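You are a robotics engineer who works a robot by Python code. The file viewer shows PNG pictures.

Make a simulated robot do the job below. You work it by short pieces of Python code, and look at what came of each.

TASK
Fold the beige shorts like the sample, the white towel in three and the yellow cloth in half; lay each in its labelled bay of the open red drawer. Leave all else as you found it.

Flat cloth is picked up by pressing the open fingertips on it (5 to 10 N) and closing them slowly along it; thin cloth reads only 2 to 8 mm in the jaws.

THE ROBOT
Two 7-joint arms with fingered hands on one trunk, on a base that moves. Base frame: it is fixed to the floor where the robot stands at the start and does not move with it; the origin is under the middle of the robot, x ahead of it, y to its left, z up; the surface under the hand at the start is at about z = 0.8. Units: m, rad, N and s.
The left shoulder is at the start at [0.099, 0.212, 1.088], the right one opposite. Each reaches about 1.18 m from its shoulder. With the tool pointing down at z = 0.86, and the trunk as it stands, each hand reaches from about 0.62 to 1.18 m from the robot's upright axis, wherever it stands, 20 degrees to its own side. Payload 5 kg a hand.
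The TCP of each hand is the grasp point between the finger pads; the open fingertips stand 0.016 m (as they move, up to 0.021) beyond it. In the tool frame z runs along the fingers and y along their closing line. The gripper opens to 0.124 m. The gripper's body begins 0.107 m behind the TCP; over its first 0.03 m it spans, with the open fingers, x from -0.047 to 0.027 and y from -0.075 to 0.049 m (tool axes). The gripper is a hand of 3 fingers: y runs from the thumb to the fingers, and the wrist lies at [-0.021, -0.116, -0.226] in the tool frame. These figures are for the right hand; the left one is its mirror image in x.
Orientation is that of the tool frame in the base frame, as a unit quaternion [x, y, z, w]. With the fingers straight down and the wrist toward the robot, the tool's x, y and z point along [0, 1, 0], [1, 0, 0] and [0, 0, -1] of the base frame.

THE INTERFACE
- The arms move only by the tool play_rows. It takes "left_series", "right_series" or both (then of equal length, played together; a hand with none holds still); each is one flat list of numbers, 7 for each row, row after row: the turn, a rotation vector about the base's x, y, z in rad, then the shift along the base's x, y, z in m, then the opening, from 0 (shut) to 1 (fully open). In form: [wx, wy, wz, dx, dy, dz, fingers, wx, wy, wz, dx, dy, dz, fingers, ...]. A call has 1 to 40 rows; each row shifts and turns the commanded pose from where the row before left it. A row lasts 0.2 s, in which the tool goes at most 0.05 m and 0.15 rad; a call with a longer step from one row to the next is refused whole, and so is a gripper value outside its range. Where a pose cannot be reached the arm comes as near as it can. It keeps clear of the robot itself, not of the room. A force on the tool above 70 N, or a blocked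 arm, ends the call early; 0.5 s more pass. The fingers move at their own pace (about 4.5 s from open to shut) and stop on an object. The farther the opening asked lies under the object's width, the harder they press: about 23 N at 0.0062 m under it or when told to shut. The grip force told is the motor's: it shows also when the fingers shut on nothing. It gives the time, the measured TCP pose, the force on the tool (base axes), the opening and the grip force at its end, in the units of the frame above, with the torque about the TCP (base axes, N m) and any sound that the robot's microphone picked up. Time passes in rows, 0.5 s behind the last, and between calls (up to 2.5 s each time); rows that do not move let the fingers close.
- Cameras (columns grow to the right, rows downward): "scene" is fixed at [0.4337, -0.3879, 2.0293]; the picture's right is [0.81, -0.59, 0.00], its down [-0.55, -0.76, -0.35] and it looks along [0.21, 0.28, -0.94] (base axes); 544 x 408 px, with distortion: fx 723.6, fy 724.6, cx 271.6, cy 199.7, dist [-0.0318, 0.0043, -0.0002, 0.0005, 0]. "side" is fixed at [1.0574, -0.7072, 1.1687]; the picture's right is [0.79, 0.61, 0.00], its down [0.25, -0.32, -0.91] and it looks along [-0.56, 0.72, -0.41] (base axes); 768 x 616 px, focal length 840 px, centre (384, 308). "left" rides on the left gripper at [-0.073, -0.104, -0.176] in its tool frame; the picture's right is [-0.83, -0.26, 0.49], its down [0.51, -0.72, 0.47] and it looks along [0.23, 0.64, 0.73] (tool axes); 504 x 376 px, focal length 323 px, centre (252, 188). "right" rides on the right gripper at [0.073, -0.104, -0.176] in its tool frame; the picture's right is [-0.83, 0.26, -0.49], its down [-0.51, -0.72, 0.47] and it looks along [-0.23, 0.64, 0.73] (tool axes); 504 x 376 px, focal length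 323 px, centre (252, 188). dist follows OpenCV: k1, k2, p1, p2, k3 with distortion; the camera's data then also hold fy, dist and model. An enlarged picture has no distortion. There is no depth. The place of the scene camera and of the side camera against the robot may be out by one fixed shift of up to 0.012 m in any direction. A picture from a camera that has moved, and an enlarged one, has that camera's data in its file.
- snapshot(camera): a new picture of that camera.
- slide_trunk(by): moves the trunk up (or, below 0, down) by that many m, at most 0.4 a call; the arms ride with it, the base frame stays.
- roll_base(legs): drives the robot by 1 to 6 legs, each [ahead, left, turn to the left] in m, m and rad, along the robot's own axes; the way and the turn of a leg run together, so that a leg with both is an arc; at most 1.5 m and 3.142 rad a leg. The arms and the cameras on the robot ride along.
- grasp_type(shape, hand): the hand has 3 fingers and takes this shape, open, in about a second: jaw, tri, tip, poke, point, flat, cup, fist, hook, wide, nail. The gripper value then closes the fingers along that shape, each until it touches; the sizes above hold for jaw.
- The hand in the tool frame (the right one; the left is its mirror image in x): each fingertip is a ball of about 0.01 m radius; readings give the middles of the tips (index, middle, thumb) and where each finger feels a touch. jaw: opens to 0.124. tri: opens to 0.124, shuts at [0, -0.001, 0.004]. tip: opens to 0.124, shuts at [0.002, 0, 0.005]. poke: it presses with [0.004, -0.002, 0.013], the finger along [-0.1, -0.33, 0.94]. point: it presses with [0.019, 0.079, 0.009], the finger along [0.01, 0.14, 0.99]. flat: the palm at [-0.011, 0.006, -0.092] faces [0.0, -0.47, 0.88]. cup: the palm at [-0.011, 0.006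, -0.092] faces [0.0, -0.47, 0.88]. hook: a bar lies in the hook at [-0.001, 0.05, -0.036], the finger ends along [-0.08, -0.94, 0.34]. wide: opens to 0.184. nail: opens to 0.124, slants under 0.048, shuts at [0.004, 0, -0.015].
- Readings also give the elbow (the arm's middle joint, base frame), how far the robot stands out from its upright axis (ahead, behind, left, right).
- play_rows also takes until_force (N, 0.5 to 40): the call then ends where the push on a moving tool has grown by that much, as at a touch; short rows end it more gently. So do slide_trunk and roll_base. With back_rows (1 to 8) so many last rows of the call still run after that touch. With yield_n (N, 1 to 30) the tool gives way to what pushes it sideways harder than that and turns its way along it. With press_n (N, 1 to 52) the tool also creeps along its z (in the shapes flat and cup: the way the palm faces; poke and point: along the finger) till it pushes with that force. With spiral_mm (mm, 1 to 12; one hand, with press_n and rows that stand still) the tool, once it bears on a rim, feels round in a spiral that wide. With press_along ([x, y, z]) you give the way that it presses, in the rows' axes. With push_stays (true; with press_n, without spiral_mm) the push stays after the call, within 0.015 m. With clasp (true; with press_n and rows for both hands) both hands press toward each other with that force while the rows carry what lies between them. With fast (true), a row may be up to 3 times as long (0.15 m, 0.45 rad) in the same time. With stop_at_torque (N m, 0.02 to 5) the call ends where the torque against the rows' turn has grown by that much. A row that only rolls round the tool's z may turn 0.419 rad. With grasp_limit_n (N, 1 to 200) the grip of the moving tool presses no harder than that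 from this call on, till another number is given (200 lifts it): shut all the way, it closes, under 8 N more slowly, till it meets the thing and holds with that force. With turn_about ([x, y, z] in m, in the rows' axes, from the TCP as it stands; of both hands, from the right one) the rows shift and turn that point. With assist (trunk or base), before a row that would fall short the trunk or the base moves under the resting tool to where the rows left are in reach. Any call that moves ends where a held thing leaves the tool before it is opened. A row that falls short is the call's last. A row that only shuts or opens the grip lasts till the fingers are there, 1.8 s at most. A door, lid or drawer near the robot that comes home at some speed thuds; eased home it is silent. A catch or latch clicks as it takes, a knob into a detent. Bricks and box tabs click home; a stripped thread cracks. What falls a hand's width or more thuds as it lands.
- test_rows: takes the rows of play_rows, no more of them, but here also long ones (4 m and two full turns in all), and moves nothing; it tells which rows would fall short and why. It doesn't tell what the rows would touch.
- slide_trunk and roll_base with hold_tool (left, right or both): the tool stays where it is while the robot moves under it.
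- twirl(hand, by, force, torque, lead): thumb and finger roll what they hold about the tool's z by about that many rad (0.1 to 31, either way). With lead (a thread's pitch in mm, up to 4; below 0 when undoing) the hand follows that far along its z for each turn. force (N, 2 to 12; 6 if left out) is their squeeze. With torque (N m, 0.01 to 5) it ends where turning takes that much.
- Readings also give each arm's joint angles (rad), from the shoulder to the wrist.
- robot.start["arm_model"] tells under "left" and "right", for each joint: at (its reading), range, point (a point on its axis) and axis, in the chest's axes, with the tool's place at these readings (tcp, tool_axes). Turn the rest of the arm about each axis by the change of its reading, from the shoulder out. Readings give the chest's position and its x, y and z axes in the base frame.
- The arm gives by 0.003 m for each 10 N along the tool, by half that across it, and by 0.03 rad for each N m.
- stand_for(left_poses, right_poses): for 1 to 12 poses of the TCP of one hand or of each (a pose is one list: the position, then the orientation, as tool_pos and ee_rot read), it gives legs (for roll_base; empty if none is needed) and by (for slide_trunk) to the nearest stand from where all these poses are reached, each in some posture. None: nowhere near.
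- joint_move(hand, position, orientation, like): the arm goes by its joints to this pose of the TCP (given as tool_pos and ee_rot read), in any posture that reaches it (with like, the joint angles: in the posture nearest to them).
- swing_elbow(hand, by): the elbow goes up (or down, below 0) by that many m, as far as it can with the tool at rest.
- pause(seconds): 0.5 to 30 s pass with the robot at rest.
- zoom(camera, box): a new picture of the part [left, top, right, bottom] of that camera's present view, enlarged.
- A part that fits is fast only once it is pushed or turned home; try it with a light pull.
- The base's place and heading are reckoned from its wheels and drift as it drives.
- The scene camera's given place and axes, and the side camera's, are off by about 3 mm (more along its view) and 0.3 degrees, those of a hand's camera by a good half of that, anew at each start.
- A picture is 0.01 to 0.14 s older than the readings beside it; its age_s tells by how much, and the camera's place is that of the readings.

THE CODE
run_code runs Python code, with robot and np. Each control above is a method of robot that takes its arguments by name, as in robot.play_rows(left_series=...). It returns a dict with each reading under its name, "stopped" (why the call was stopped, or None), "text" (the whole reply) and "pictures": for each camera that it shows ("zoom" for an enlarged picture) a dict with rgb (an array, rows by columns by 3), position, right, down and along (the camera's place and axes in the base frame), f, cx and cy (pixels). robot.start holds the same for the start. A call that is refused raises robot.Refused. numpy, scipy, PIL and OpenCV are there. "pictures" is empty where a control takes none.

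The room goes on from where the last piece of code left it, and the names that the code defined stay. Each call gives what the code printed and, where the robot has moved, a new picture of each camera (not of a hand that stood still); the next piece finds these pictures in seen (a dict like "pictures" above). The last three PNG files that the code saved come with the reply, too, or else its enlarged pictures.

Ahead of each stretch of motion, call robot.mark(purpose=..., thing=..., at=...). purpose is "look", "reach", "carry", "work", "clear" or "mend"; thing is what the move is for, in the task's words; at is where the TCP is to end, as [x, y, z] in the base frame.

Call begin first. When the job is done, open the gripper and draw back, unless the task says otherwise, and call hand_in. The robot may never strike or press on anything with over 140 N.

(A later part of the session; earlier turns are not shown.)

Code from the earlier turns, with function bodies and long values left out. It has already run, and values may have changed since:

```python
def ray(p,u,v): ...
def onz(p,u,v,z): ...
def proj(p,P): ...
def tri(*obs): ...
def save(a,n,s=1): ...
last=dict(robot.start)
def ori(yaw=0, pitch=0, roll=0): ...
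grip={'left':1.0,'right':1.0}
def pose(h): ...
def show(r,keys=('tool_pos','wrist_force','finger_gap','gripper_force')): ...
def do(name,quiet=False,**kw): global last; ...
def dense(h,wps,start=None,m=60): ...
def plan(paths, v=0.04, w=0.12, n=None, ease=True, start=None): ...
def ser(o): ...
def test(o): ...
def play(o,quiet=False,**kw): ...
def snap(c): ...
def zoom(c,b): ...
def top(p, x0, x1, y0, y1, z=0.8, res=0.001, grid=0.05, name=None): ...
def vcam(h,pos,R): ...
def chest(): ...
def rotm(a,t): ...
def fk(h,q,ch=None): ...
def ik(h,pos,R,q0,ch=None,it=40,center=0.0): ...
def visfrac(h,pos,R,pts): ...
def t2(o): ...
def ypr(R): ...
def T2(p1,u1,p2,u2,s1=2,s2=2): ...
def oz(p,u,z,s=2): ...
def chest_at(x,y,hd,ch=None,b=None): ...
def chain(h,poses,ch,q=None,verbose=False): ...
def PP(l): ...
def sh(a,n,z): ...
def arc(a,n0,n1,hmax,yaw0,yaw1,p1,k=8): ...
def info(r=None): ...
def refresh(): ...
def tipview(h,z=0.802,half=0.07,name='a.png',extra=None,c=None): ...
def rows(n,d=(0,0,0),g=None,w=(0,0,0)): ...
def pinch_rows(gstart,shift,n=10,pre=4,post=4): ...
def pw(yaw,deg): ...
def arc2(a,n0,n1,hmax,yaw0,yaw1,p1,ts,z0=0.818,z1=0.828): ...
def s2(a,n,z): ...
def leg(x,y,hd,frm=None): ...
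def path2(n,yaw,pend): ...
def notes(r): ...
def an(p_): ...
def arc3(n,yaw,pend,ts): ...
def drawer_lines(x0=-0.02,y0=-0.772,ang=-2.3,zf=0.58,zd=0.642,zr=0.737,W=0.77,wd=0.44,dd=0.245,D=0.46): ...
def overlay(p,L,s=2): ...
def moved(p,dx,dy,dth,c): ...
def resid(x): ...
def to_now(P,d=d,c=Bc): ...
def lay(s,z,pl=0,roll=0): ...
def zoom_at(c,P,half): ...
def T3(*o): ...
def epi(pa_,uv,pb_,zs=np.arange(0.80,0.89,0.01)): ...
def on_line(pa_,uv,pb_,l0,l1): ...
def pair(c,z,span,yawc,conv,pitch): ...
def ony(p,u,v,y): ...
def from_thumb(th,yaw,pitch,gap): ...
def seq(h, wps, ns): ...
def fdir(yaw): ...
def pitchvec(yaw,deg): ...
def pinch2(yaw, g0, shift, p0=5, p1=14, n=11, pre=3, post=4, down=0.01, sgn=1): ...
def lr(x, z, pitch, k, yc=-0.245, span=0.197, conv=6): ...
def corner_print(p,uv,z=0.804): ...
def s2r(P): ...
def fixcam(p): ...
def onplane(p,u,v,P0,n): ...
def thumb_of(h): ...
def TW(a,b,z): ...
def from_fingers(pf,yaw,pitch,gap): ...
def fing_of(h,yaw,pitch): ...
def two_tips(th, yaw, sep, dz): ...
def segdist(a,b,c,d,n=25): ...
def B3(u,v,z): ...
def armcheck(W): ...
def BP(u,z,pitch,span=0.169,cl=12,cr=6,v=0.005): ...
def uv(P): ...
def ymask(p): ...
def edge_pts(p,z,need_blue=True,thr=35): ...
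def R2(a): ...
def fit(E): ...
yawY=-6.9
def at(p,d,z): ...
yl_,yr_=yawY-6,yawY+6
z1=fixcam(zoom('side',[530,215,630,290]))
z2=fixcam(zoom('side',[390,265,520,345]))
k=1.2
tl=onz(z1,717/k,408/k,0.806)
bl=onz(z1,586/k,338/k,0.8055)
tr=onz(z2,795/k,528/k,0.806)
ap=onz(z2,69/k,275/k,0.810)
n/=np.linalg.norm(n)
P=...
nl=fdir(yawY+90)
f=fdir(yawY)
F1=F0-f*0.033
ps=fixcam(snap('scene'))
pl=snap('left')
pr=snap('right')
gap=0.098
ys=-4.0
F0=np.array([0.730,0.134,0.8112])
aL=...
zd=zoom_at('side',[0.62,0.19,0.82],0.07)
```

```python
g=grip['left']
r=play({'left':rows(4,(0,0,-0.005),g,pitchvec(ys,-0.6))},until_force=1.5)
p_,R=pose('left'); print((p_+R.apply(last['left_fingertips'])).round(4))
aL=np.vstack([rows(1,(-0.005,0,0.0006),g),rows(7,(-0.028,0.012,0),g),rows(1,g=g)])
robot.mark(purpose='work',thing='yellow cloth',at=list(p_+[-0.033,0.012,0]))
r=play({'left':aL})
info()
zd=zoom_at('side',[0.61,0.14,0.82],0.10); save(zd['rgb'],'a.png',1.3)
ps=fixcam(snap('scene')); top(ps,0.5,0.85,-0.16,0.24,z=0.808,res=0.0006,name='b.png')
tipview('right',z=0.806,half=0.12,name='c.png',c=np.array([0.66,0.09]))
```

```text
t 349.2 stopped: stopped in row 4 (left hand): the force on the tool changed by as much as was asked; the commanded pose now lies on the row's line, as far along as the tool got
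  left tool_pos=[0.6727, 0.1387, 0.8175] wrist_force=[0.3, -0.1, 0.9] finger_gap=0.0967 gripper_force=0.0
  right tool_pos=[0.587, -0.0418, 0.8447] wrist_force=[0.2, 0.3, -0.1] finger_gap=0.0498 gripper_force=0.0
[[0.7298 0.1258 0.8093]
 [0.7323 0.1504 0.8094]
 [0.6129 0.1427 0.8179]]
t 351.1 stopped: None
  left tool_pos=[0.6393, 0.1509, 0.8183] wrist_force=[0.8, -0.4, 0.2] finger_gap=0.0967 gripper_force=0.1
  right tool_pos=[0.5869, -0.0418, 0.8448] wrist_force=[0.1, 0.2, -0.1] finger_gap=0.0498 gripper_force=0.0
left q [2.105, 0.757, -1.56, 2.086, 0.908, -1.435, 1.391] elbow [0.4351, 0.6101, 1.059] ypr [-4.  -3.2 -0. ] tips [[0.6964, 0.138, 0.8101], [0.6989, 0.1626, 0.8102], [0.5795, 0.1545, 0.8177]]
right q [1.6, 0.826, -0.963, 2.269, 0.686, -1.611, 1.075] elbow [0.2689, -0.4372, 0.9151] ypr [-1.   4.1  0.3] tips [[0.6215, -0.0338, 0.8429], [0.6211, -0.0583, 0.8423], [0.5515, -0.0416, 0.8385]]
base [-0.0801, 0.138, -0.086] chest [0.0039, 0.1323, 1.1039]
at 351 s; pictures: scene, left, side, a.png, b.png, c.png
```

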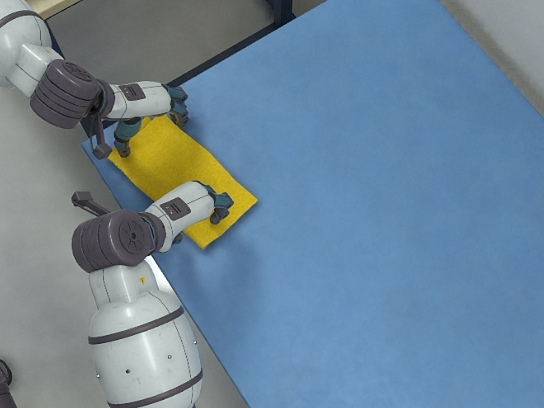

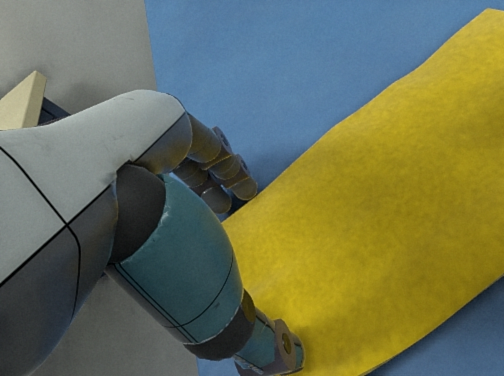

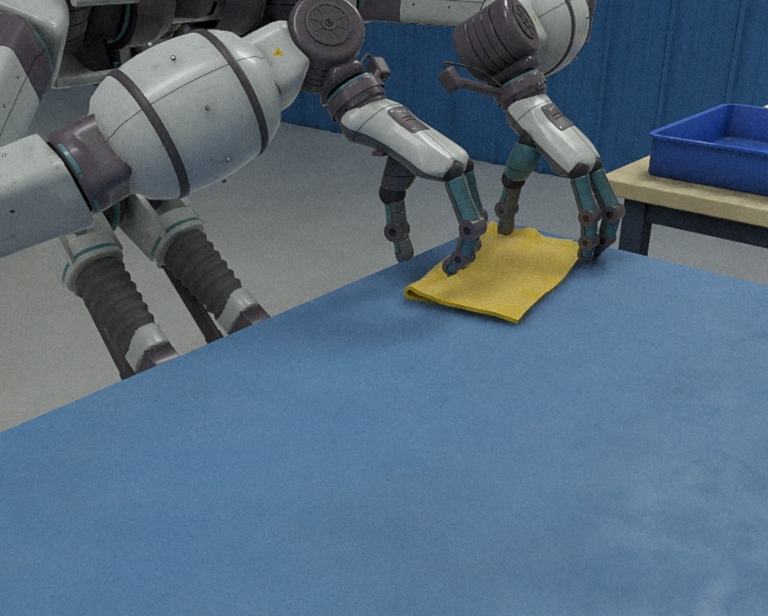

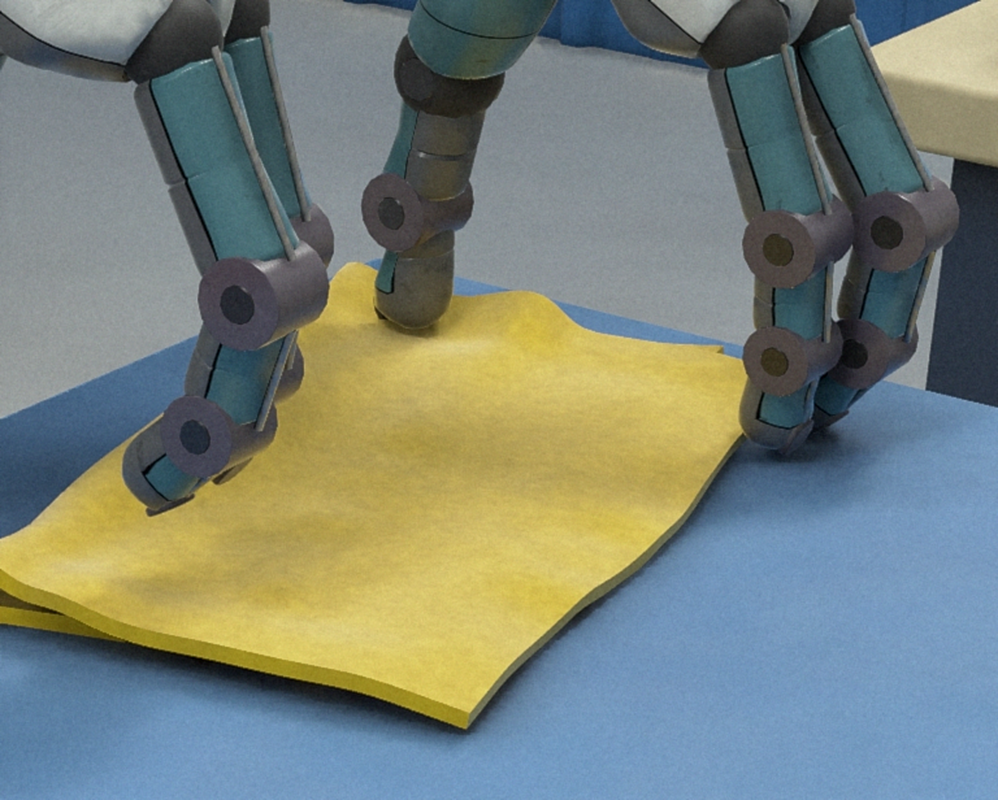

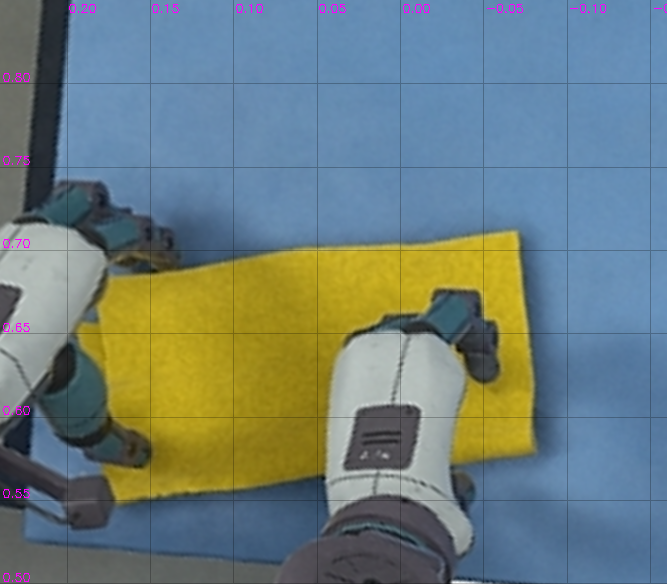

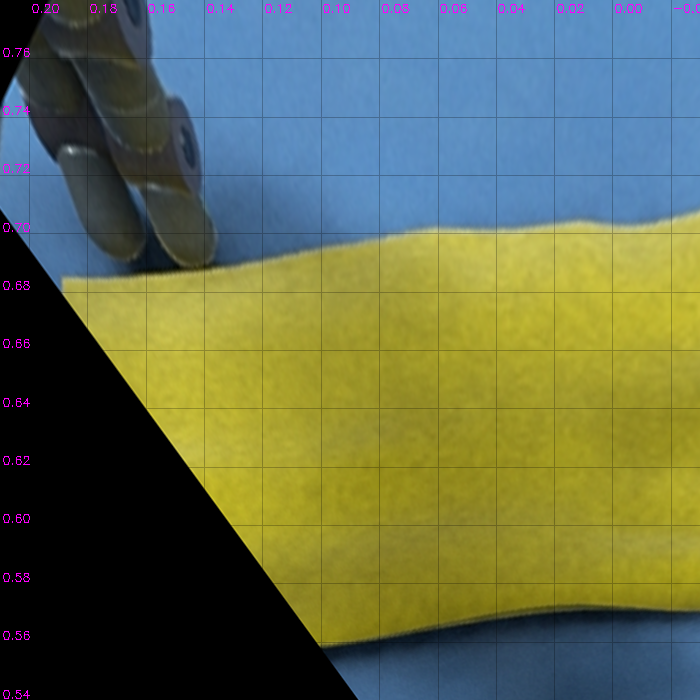

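```python
F0=np.array([0.6985,0.150,0.8115])
aL=seq('left',[from_fingers(F0+[0.001,0,0.001],ys,-9,0.088),from_fingers(F0+[0.001,0,0.001],ys,-13,0.05),from_fingers(F0+[0.001,0,0.001],ys,-13,0.029),from_fingers(F0+[0.001,0,0.001],ys,-8,0.029)],[2,7,4,3])
print(t2({'left':aL}))
robot.mark(purpose='mend',thing='yellow cloth',at=[0.665,0.152,0.817])
r=play({'left':aL})
info()
zd=zoom_at('side',[0.63,0.21,0.82],0.06); save(zd['rgb'],'a.png',1.3)
tipview('left',z=0.806,half=0.07,name='b.png')
ps=fixcam(snap('scene')); top(ps,0.5,0.85,-0.16,0.24,z=0.808,res=0.0006,name='c.png')
```

```text
every row is in reach
t 354.6 stopped: None
  left tool_pos=[0.6766, 0.1509, 0.8199] wrist_force=[0.4, -0.6, 0.4] finger_gap=0.0296 gripper_force=0.1
  right tool_pos=[0.5869, -0.0418, 0.8447] wrist_force=[0.0, 0.0, 0.1] finger_gap=0.0498 gripper_force=0.1
left q [2.122, 0.721, -1.552, 1.937, 1.03, -1.4, 1.276] elbow [0.4449, 0.595, 1.0651] ypr [-4.2 -8.2 -0.2] tips [[0.6994, 0.1411, 0.8113], [0.7009, 0.1637, 0.812], [0.6507, 0.1528, 0.8191]]
right q [1.6, 0.826, -0.963, 2.269, 0.686, -1.611, 1.075] elbow [0.2679, -0.437, 0.9151] ypr [-1.   4.1  0.3] tips [[0.6215, -0.0338, 0.8428], [0.6211, -0.0583, 0.8422], [0.5515, -0.0416, 0.8384]]
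base [-0.0801, 0.138, -0.086] chest [0.0038, 0.1322, 1.1042]
at 355 s; pictures: scene, left, side, a.png, b.png, c.png
```

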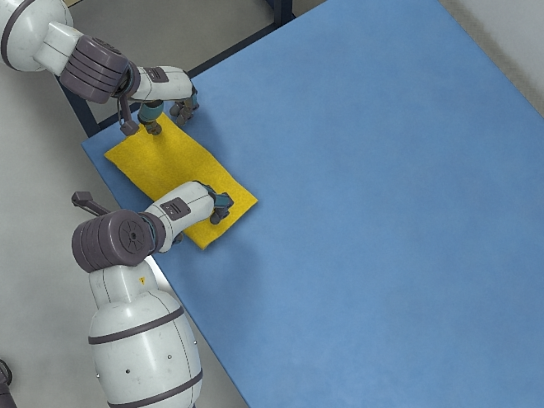

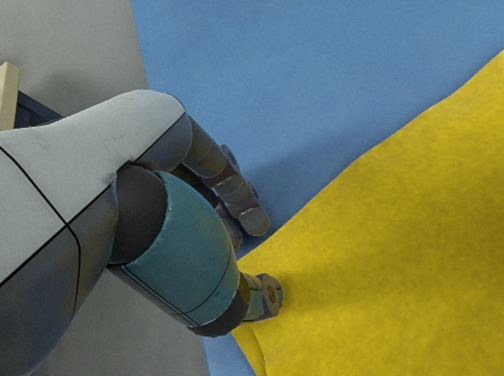

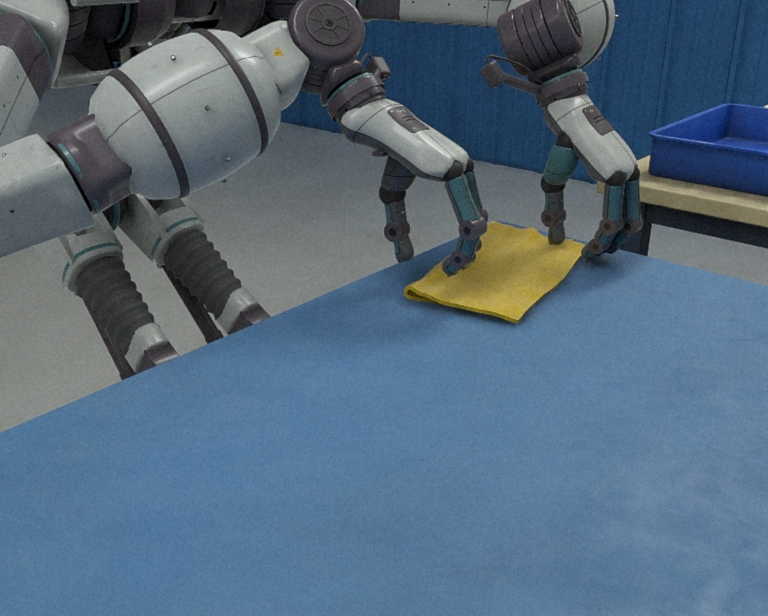

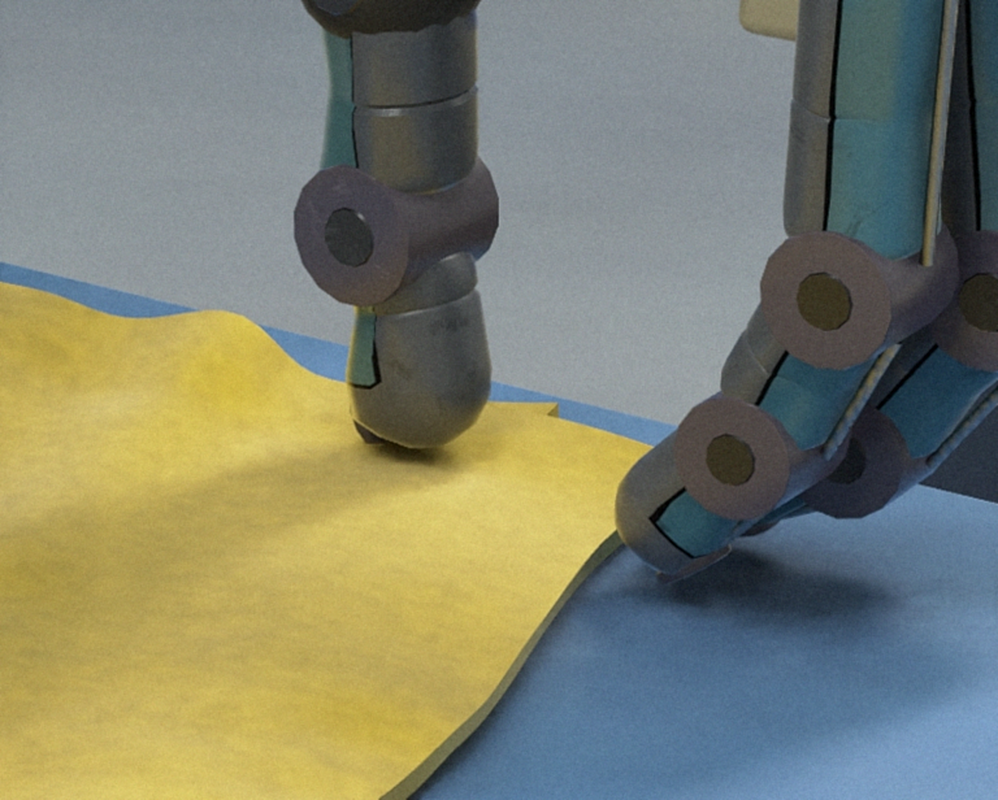

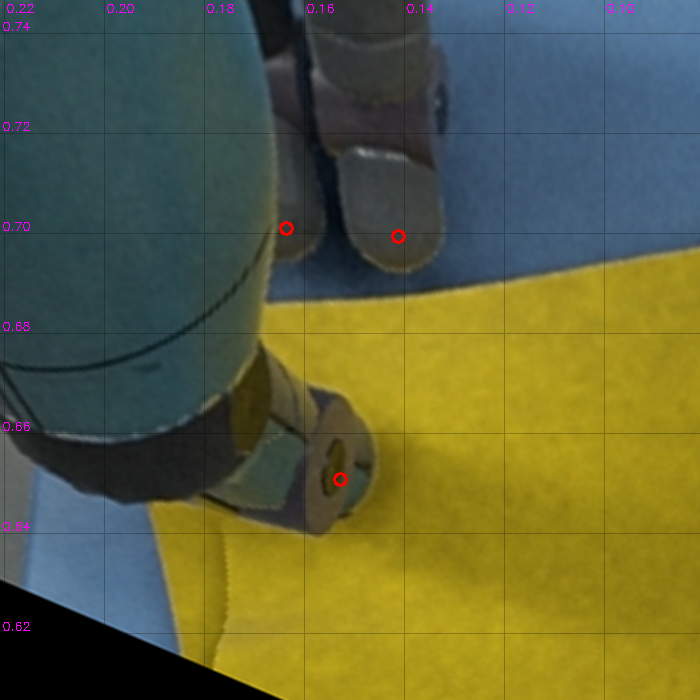

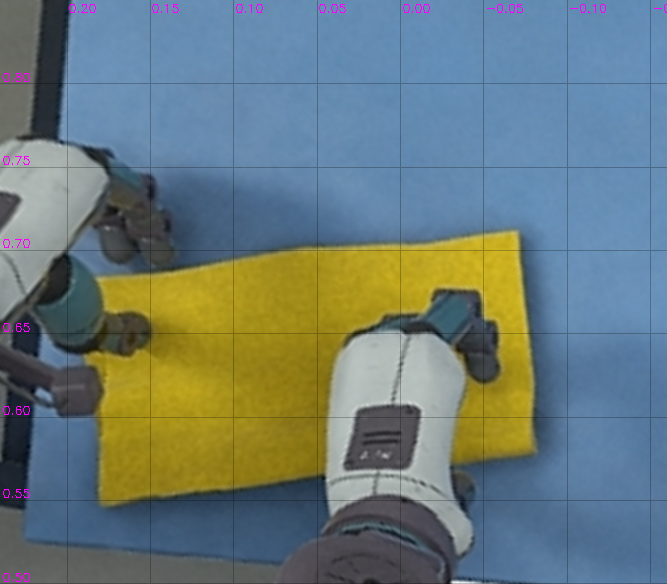

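```python
g=grip['left']
aL=pinch2(ys,g,-fdir(ys)*0.003,p0=8,p1=10.5,n=7,pre=3,post=4,down=0.002,sgn=-1)
r=play({'left':aL},press_n=7)
p_,R=pose('left')
o=plan({'left':[(p_+[-0.004,0,0.02],R,0),(p_+[-0.035,0.002,0.06],ori(ys,-2),0)]},v=0.014)
r=play(o)
info()
zd=zoom_at('side',[0.60,0.14,0.84],0.10); save(zd['rgb'],'a.png',1.3)
pl=snap('left'); pr=snap('right'); save(np.hstack([pl['rgb'],pr['rgb']]),'b.png',1.5)
ps=fixcam(snap('scene')); top(ps,0.5,0.85,-0.16,0.24,z=0.808,res=0.0006,name='c.png')
```

```text
t 358.6 stopped: None
  left tool_pos=[0.6732, 0.1508, 0.8139] wrist_force=[1.0, -1.2, 8.5] finger_gap=0.0078 gripper_force=23.1
  right tool_pos=[0.5866, -0.0418, 0.845] wrist_force=[0.1, 0.3, 0.1] finger_gap=0.0498 gripper_force=0.1
t 360.5 stopped: None
  left tool_pos=[0.6379, 0.1535, 0.8705] wrist_force=[0.5, -0.1, 0.1] finger_gap=0.0076 gripper_force=23.3
  right tool_pos=[0.5871, -0.0419, 0.8447] wrist_force=[0.0, 0.3, 0.0] finger_gap=0.0498 gripper_force=0.1
left q [2.171, 0.766, -1.52, 2.103, 0.981, -1.482, 1.368] elbow [0.434, 0.6127, 1.084] ypr [-4.1 -2.4  0.2] tips [[0.6463, 0.1439, 0.8668], [0.6487, 0.1689, 0.8685], [0.6357, 0.1547, 0.8712]]
right q [1.602, 0.824, -0.963, 2.269, 0.688, -1.613, 1.075] elbow [0.2688, -0.4371, 0.914] ypr [-1.   4.1  0.3] tips [[0.6217, -0.0339, 0.8428], [0.6213, -0.0584, 0.8422], [0.5517, -0.0417, 0.8384]]
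base [-0.0801, 0.138, -0.086] chest [0.0041, 0.132, 1.1034]
at 361 s; pictures: scene, left, side, a.png, b.png, c.png
```

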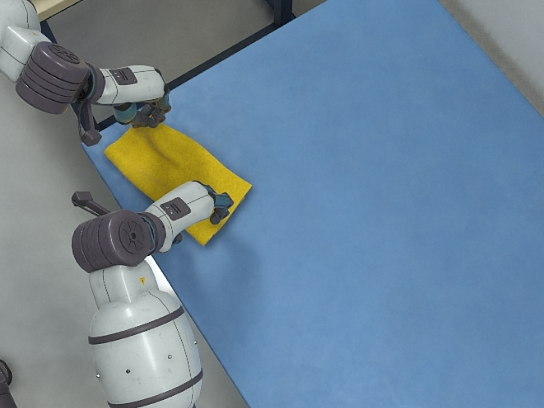

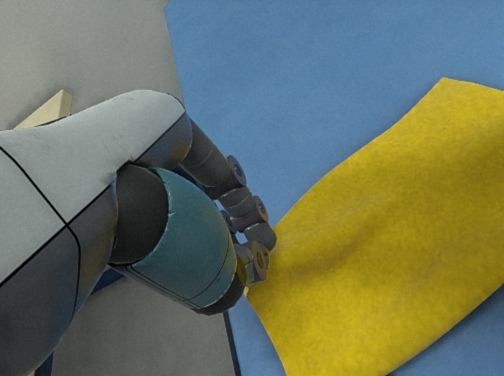

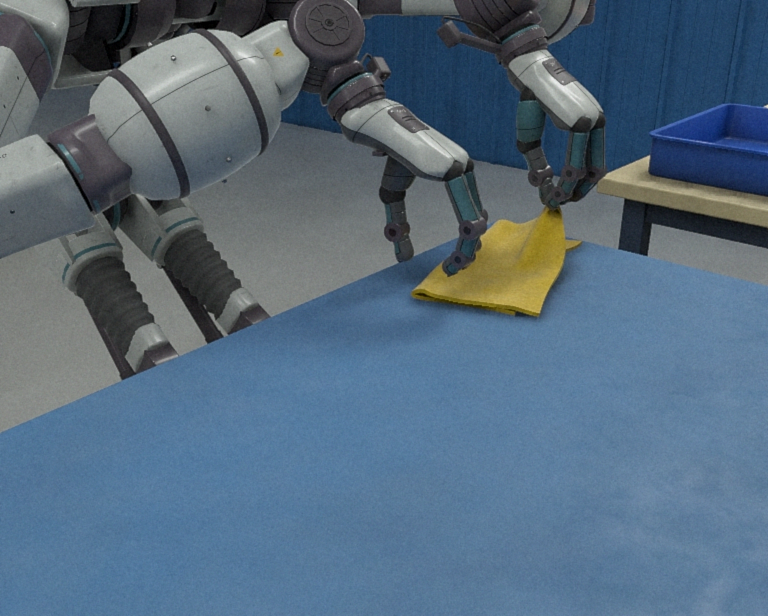

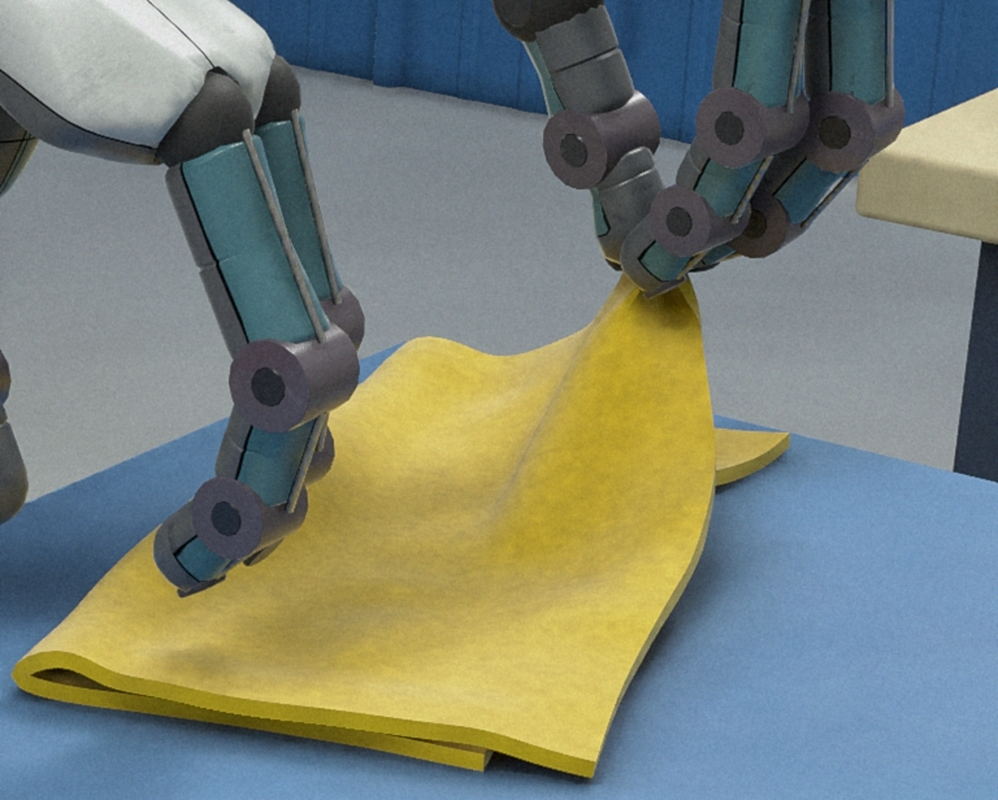

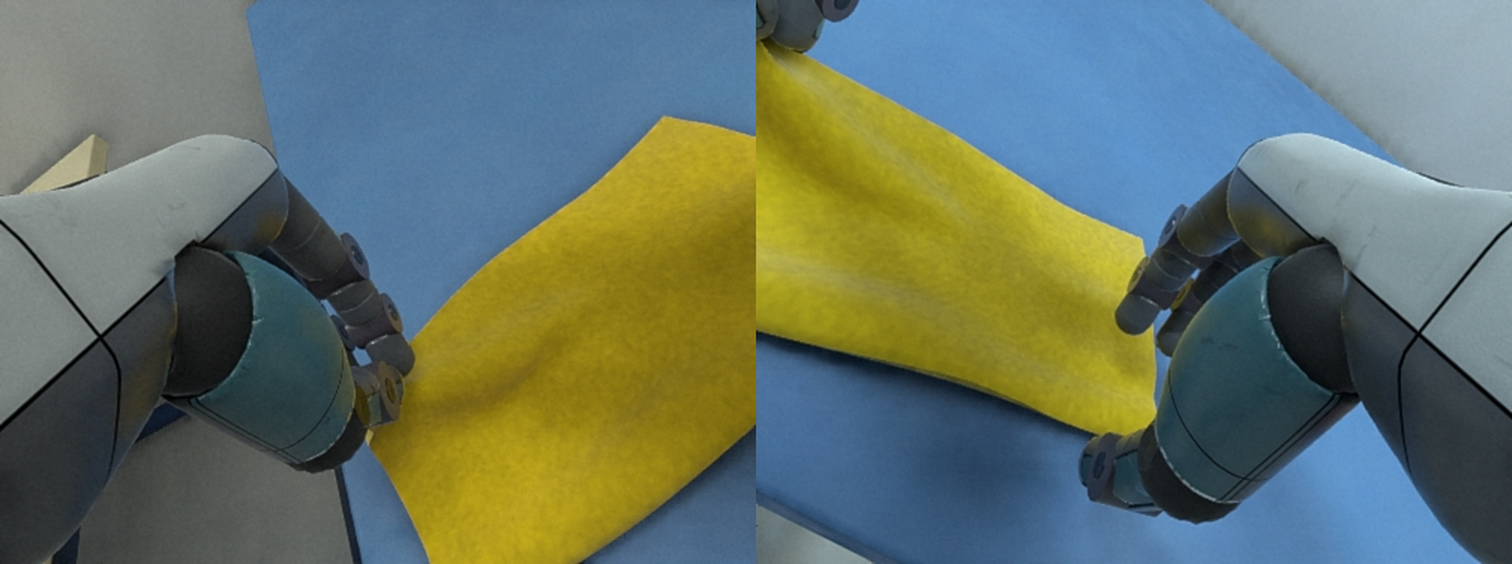

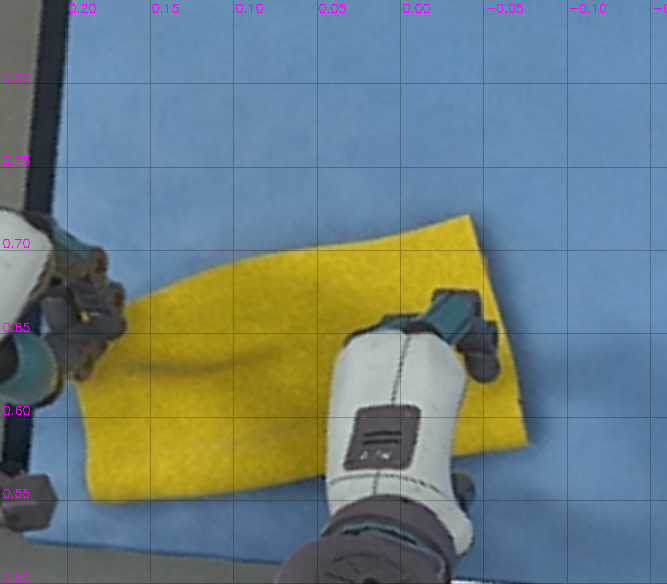

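```python
z2=fixcam(zoom('side',[405,265,555,335])); save(z2['rgb'],'a.png',1.3)
zf=fixcam(zd); k=1.3
tFR=onz(zf,595/k,762/k,0.805); bFR=onz(zf,485/k,757/k,0.8045); apR=onz(zf,15/k,676/k,0.809); bFL=onz(zf,790/k,433/k,0.808)
print('top FR',tFR.round(4),'bottom FR',bFR.round(4),'apex',apR.round(4),'bottom FL',bFL.round(4),np.linalg.norm(tFR-apR),np.linalg.norm(bFR-apR))
print('right cam top FR',onz(pr,258,158.5,0.805).round(4),'left cam',onz(pl,443,77,0.805).round(4))
tipview('right',z=0.806,half=0.09,name='b.png',c=np.array([0.66,0.0]))
```

```text
top FR [ 0.7245 -0.0406  0.805 ] bottom FR [ 0.702  -0.0516  0.8045] apex [ 0.5925 -0.083   0.809 ] bottom FL [0.6745 0.1902 0.808 ] 0.13874260374748396 0.11402613659501395
right cam top FR [ 0.7243 -0.0382  0.805 ] left cam [ 0.72   -0.0443  0.805 ]
at 361 s; pictures: a.png, b.png
```

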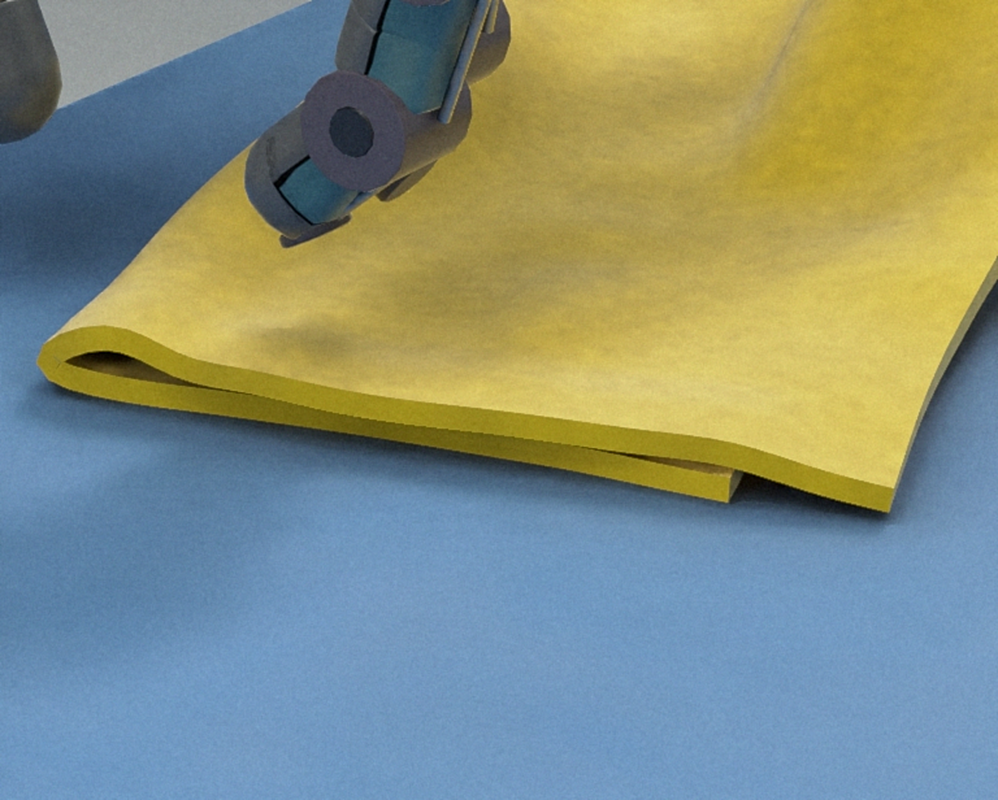

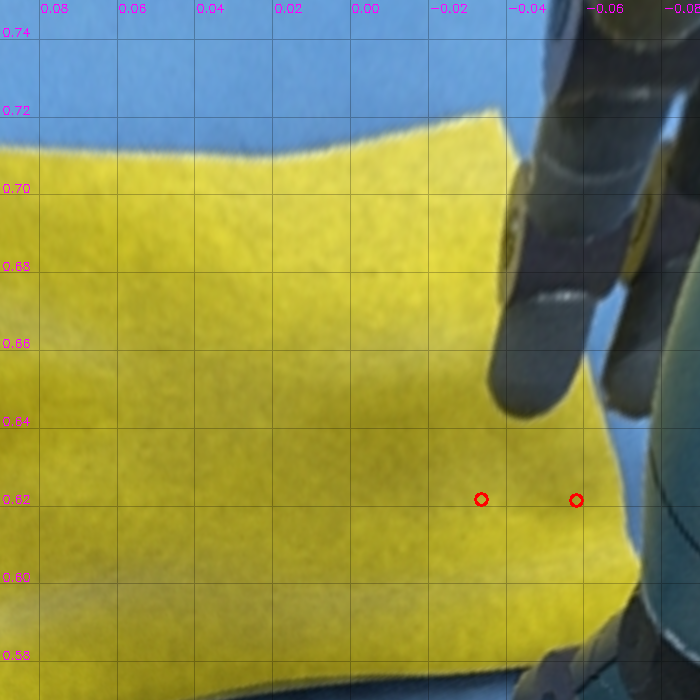

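```python
yr_=14.0; E=np.array([0.7165,-0.011,0.8135]); F0=E+fdir(yr_)*0.0135
aR=seq('right',[from_fingers(F0+[-0.02,-0.005,0.024],yr_-3,-5,0.034),from_fingers(F0+[0,0,0.01],yr_,-8,0.028),from_fingers(F0,yr_,-8,0.028)],[4,2,2])
print(t2({'right':aR}))
robot.mark(purpose='mend',thing='yellow cloth',at=[0.704,-0.014,0.816])
r=play({'right':aR})
info()
tipview('right',z=0.806,half=0.06,name='b.png')
zd=zoom_at('side',[0.67,0.05,0.82],0.06); save(zd['rgb'],'a.png',1.3)
```

```text
every row is in reach
t 362.6 stopped: None
  left tool_pos=[0.6375, 0.1532, 0.8701] wrist_force=[0.4, -0.1, -0.1] finger_gap=0.0076 gripper_force=23.3
  right tool_pos=[0.7087, -0.0131, 0.8211] wrist_force=[0.2, 0.0, 0.0] finger_gap=0.0283 gripper_force=0.1
left q [2.166, 0.77, -1.52, 2.108, 0.97, -1.477, 1.374] elbow [0.433, 0.615, 1.0839] ypr [-4.1 -2.  -0.2] tips [[0.6459, 0.1436, 0.8665], [0.6483, 0.1686, 0.868], [0.6353, 0.1544, 0.8708]]
right q [1.723, 0.62, -0.998, 1.789, 0.934, -1.499, 0.627] elbow [0.348, -0.3659, 0.924] ypr [13.9 -7.8  0.1] tips [[0.7282, 0.0013, 0.813], [0.7344, -0.0237, 0.813], [0.6854, -0.0196, 0.821]]
base [-0.0801, 0.138, -0.086] chest [0.0041, 0.1323, 1.1046]
at 363 s; pictures: scene, right, side, b.png, a.png
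```

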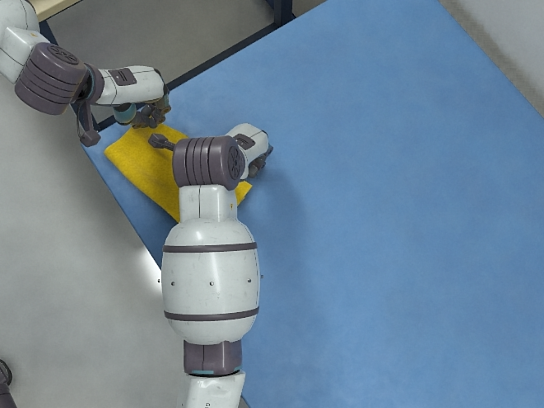

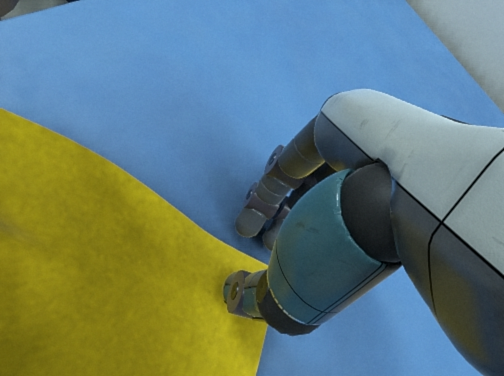

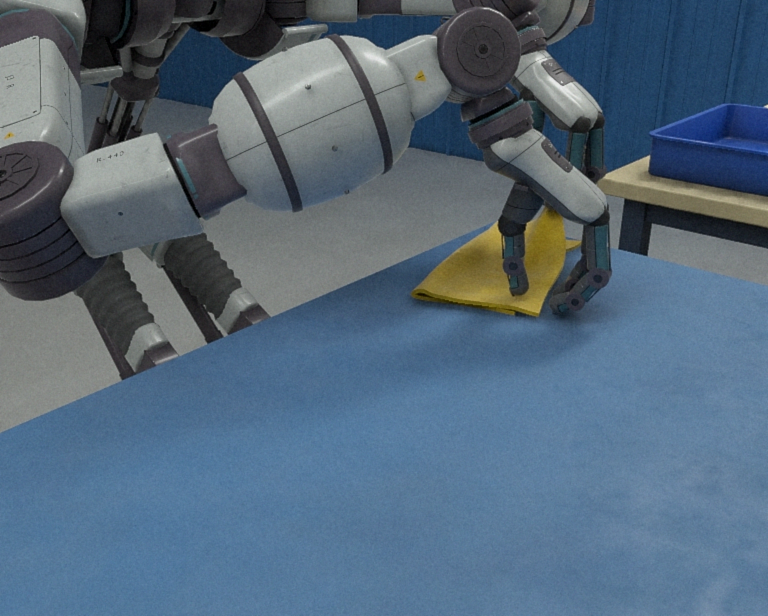

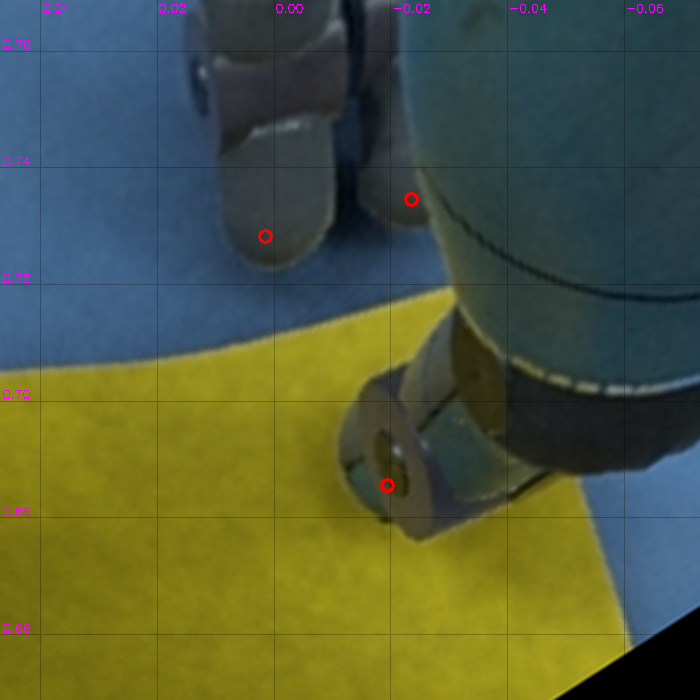

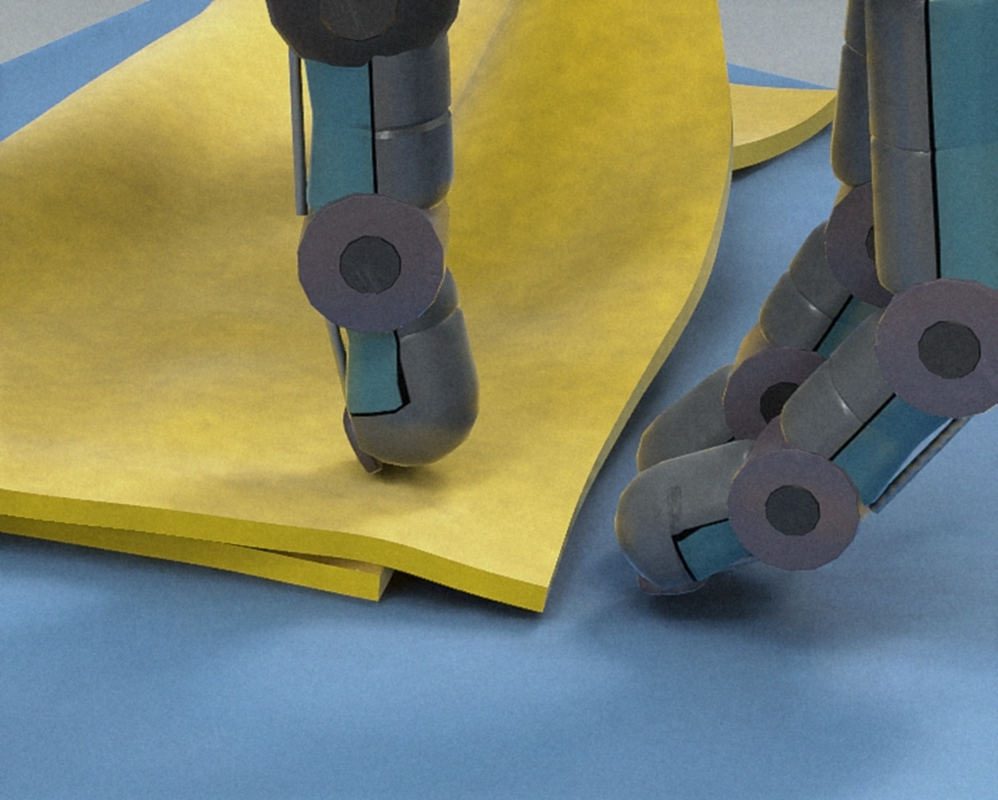

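```python
g=grip['right']
aR=pinch2(yr_,g,-fdir(yr_)*0.003,p0=8,p1=10.5,n=7,pre=3,post=4,down=0.003,sgn=-1); aR[0,3:6]+=-fdir(yr_)*0.005
r=play({'right':aR},press_n=7)
pl_,Rl=pose('left'); pr_,Rr=pose('right'); print(np.linalg.norm(pl_-pr_))
yP=9.0
l1,r1=pair((0.622,0.070),0.888,0.192,yP,7,-2)
o=plan({'right':[(pr_+[-0.006,0,0.025],Rr,0),r1],'left':[(pl_+[-0.004,0.002,0.003],Rl,0),l1]},v=0.014)
print(t2(o))
r=play(o)
info()
zd=fixcam(zoom_at('side',[0.59,0.13,0.84],0.11)); save(zd['rgb'],'a.png',1.3)
pl=snap('left'); pr=snap('right'); save(np.hstack([pl['rgb'],pr['rgb']]),'b.png',1.5)
ps=fixcam(snap('scene')); top(ps,0.5,0.85,-0.16,0.24,z=0.804,res=0.0006,name='c.png')
```

```text
t 366.7 stopped: None
  left tool_pos=[0.6371, 0.1533, 0.8704] wrist_force=[0.7, 0.2, 0.1] finger_gap=0.0076 gripper_force=22.9
  right tool_pos=[0.7003, -0.0148, 0.8164] wrist_force=[1.6, -0.3, 5.9] finger_gap=0.004 gripper_force=23.1
0.18753093078209793
every row is in reach
t 368.9 stopped: stopped in row 9 (left hand): the held thing left the tool; the commanded pose is now the measured one
  left tool_pos=[0.6074, 0.1647, 0.8876] wrist_force=[0.7, -0.5, 0.2] finger_gap=0.0023 gripper_force=0.1
  right tool_pos=[0.6362, -0.0251, 0.8845] wrist_force=[0.2, 0.2, -0.2] finger_gap=0.0038 gripper_force=22.9
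left q [2.182, 0.78, -1.497, 2.185, 0.991, -1.592, 1.497] elbow [0.43, 0.6189, 1.091] ypr [ 1.7 -2.   0.1] tips [[0.6178, 0.1559, 0.8832], [0.6158, 0.1804, 0.8835], [0.6038, 0.1654, 0.8869]]
right q [1.714, 0.742, -0.922, 2.051, 0.97, -1.545, 0.707] elbow [0.312, -0.412, 0.94] ypr [15.6 -2.5  0.3] tips [[0.6445, -0.0149, 0.8781], [0.6477, -0.0384, 0.88], [0.6289, -0.0257, 0.8824]]
base [-0.0801, 0.138, -0.086] chest [0.0036, 0.132, 1.1047]
at 369 s; pictures: scene, right, left, side, a.png, b.png, c.png
```

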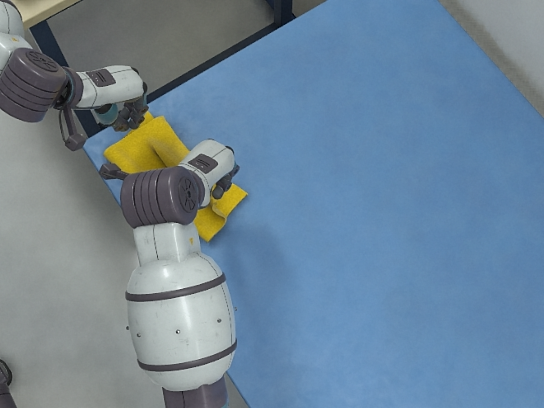

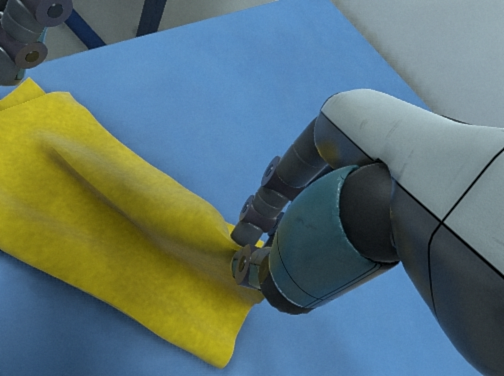

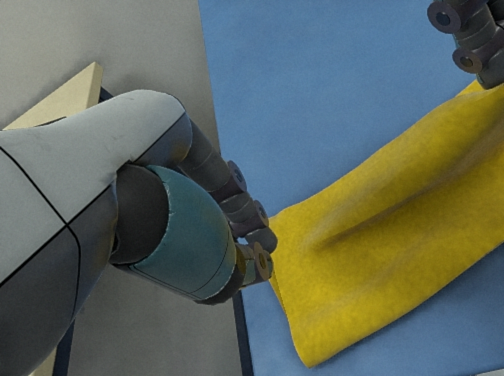

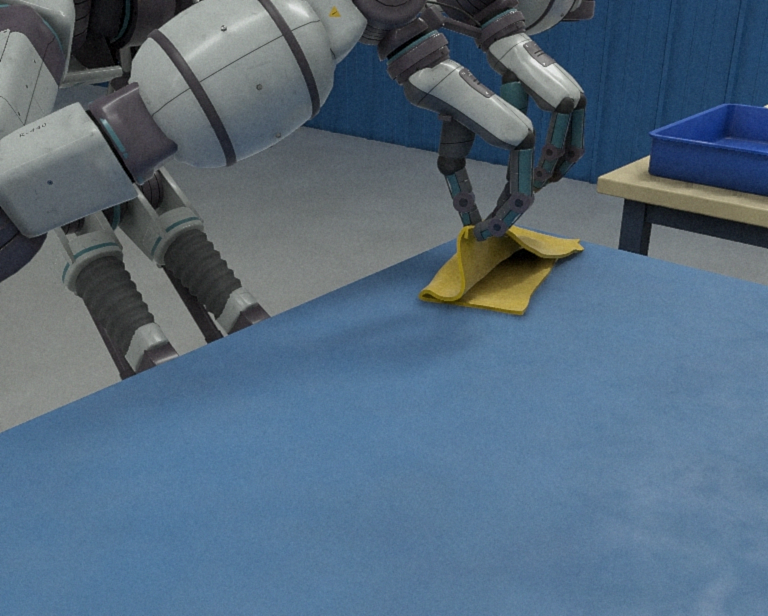

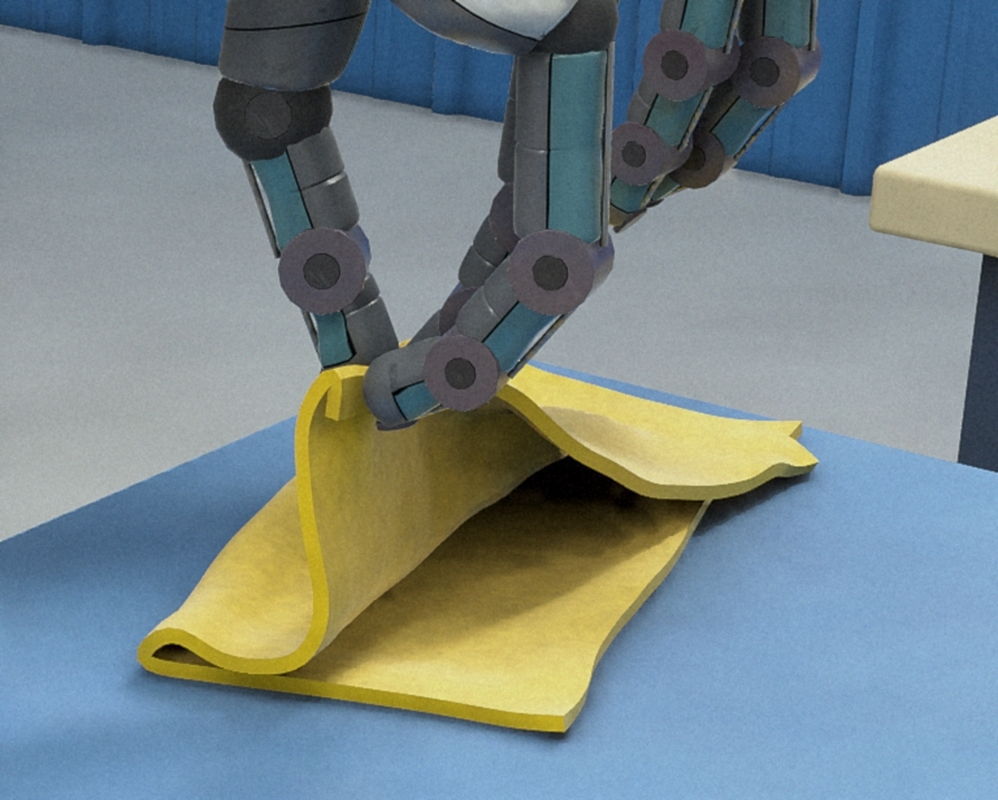

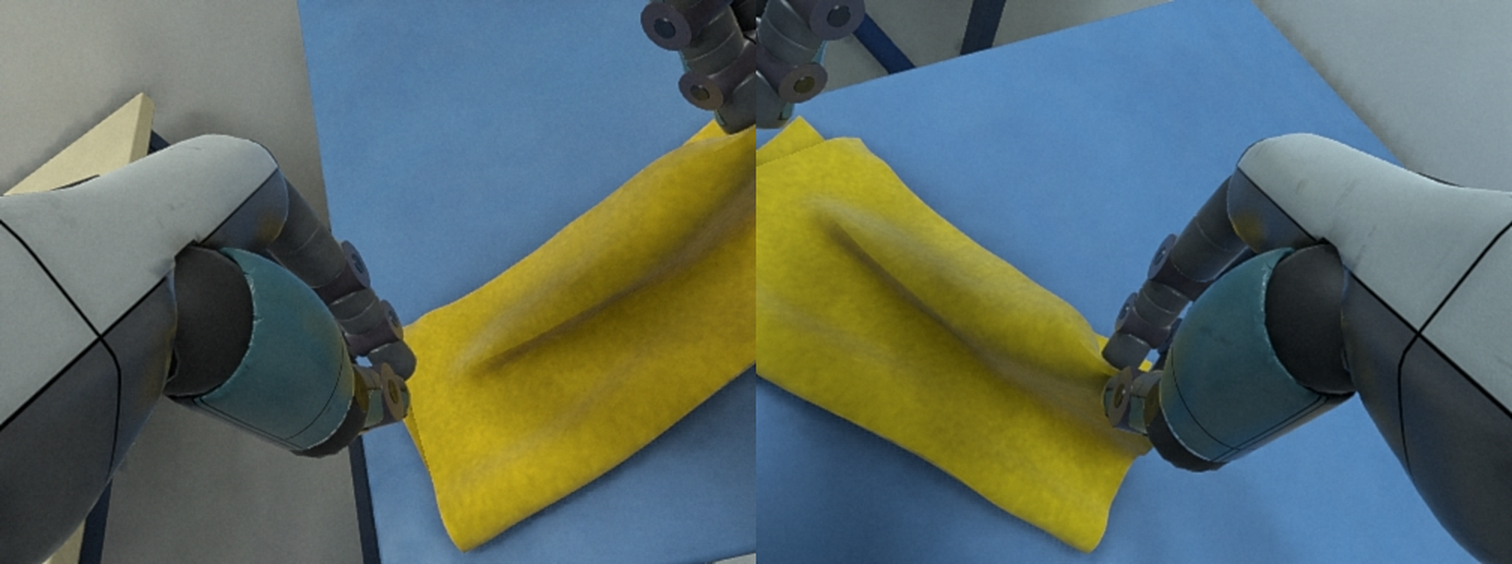

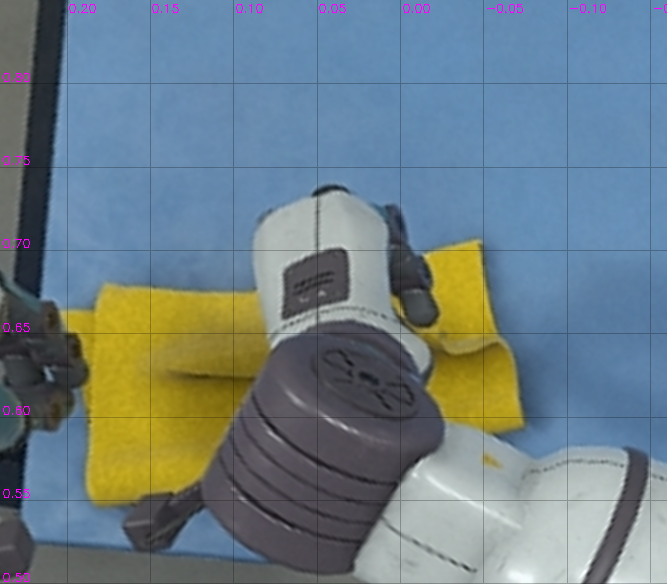

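```python
grip['left']=0.0
def poly(P,n=200):
    P=np.array(P,float); s=np.r_[0,np.cumsum(np.linalg.norm(np.diff(P,axis=0),axis=1))]; t=np.linspace(0,s[-1],n)
    return np.stack([np.interp(t,s,P[:,i]) for i in range(2)],1)
zl=zoom('left',[250,50,504,260]); save(zl['rgb'],'a.png',2)
z2=fixcam(zoom('side',[480,205,600,295])); save(z2['rgb'],'b.png',1.3)
LE=poly([(273,218),(290,207),(310,197),(330,183),(350,170),(375,153),(400,135),(430,112),(460,97)])
for u,v in [(815,459),(770,468),(720,483),(660,486),(610,470),(560,438),(505,385)]:
    best=min((tri((zd,u/1.3,v/1.3),(pl,a,b)) for a,b in LE),key=lambda t:t[1][0]); print((u,v),best[0].round(4),round(best[1][0],4))
```

```text
(815, 459) [0.6824 0.169  0.8037] 0.0035
(770, 468) [0.6781 0.1516 0.807 ] 0.0001
(720, 483) [0.6753 0.1209 0.8111] 0.0001
(660, 486) [0.6731 0.0822 0.8214] 0.0
(610, 470) [0.6686 0.057  0.8329] 0.0
(560, 438) [0.6626 0.0359 0.8474] 0.0
(505, 385) [0.6539 0.0177 0.8662] 0.0001
at 369 s; pictures: a.png, b.png
```

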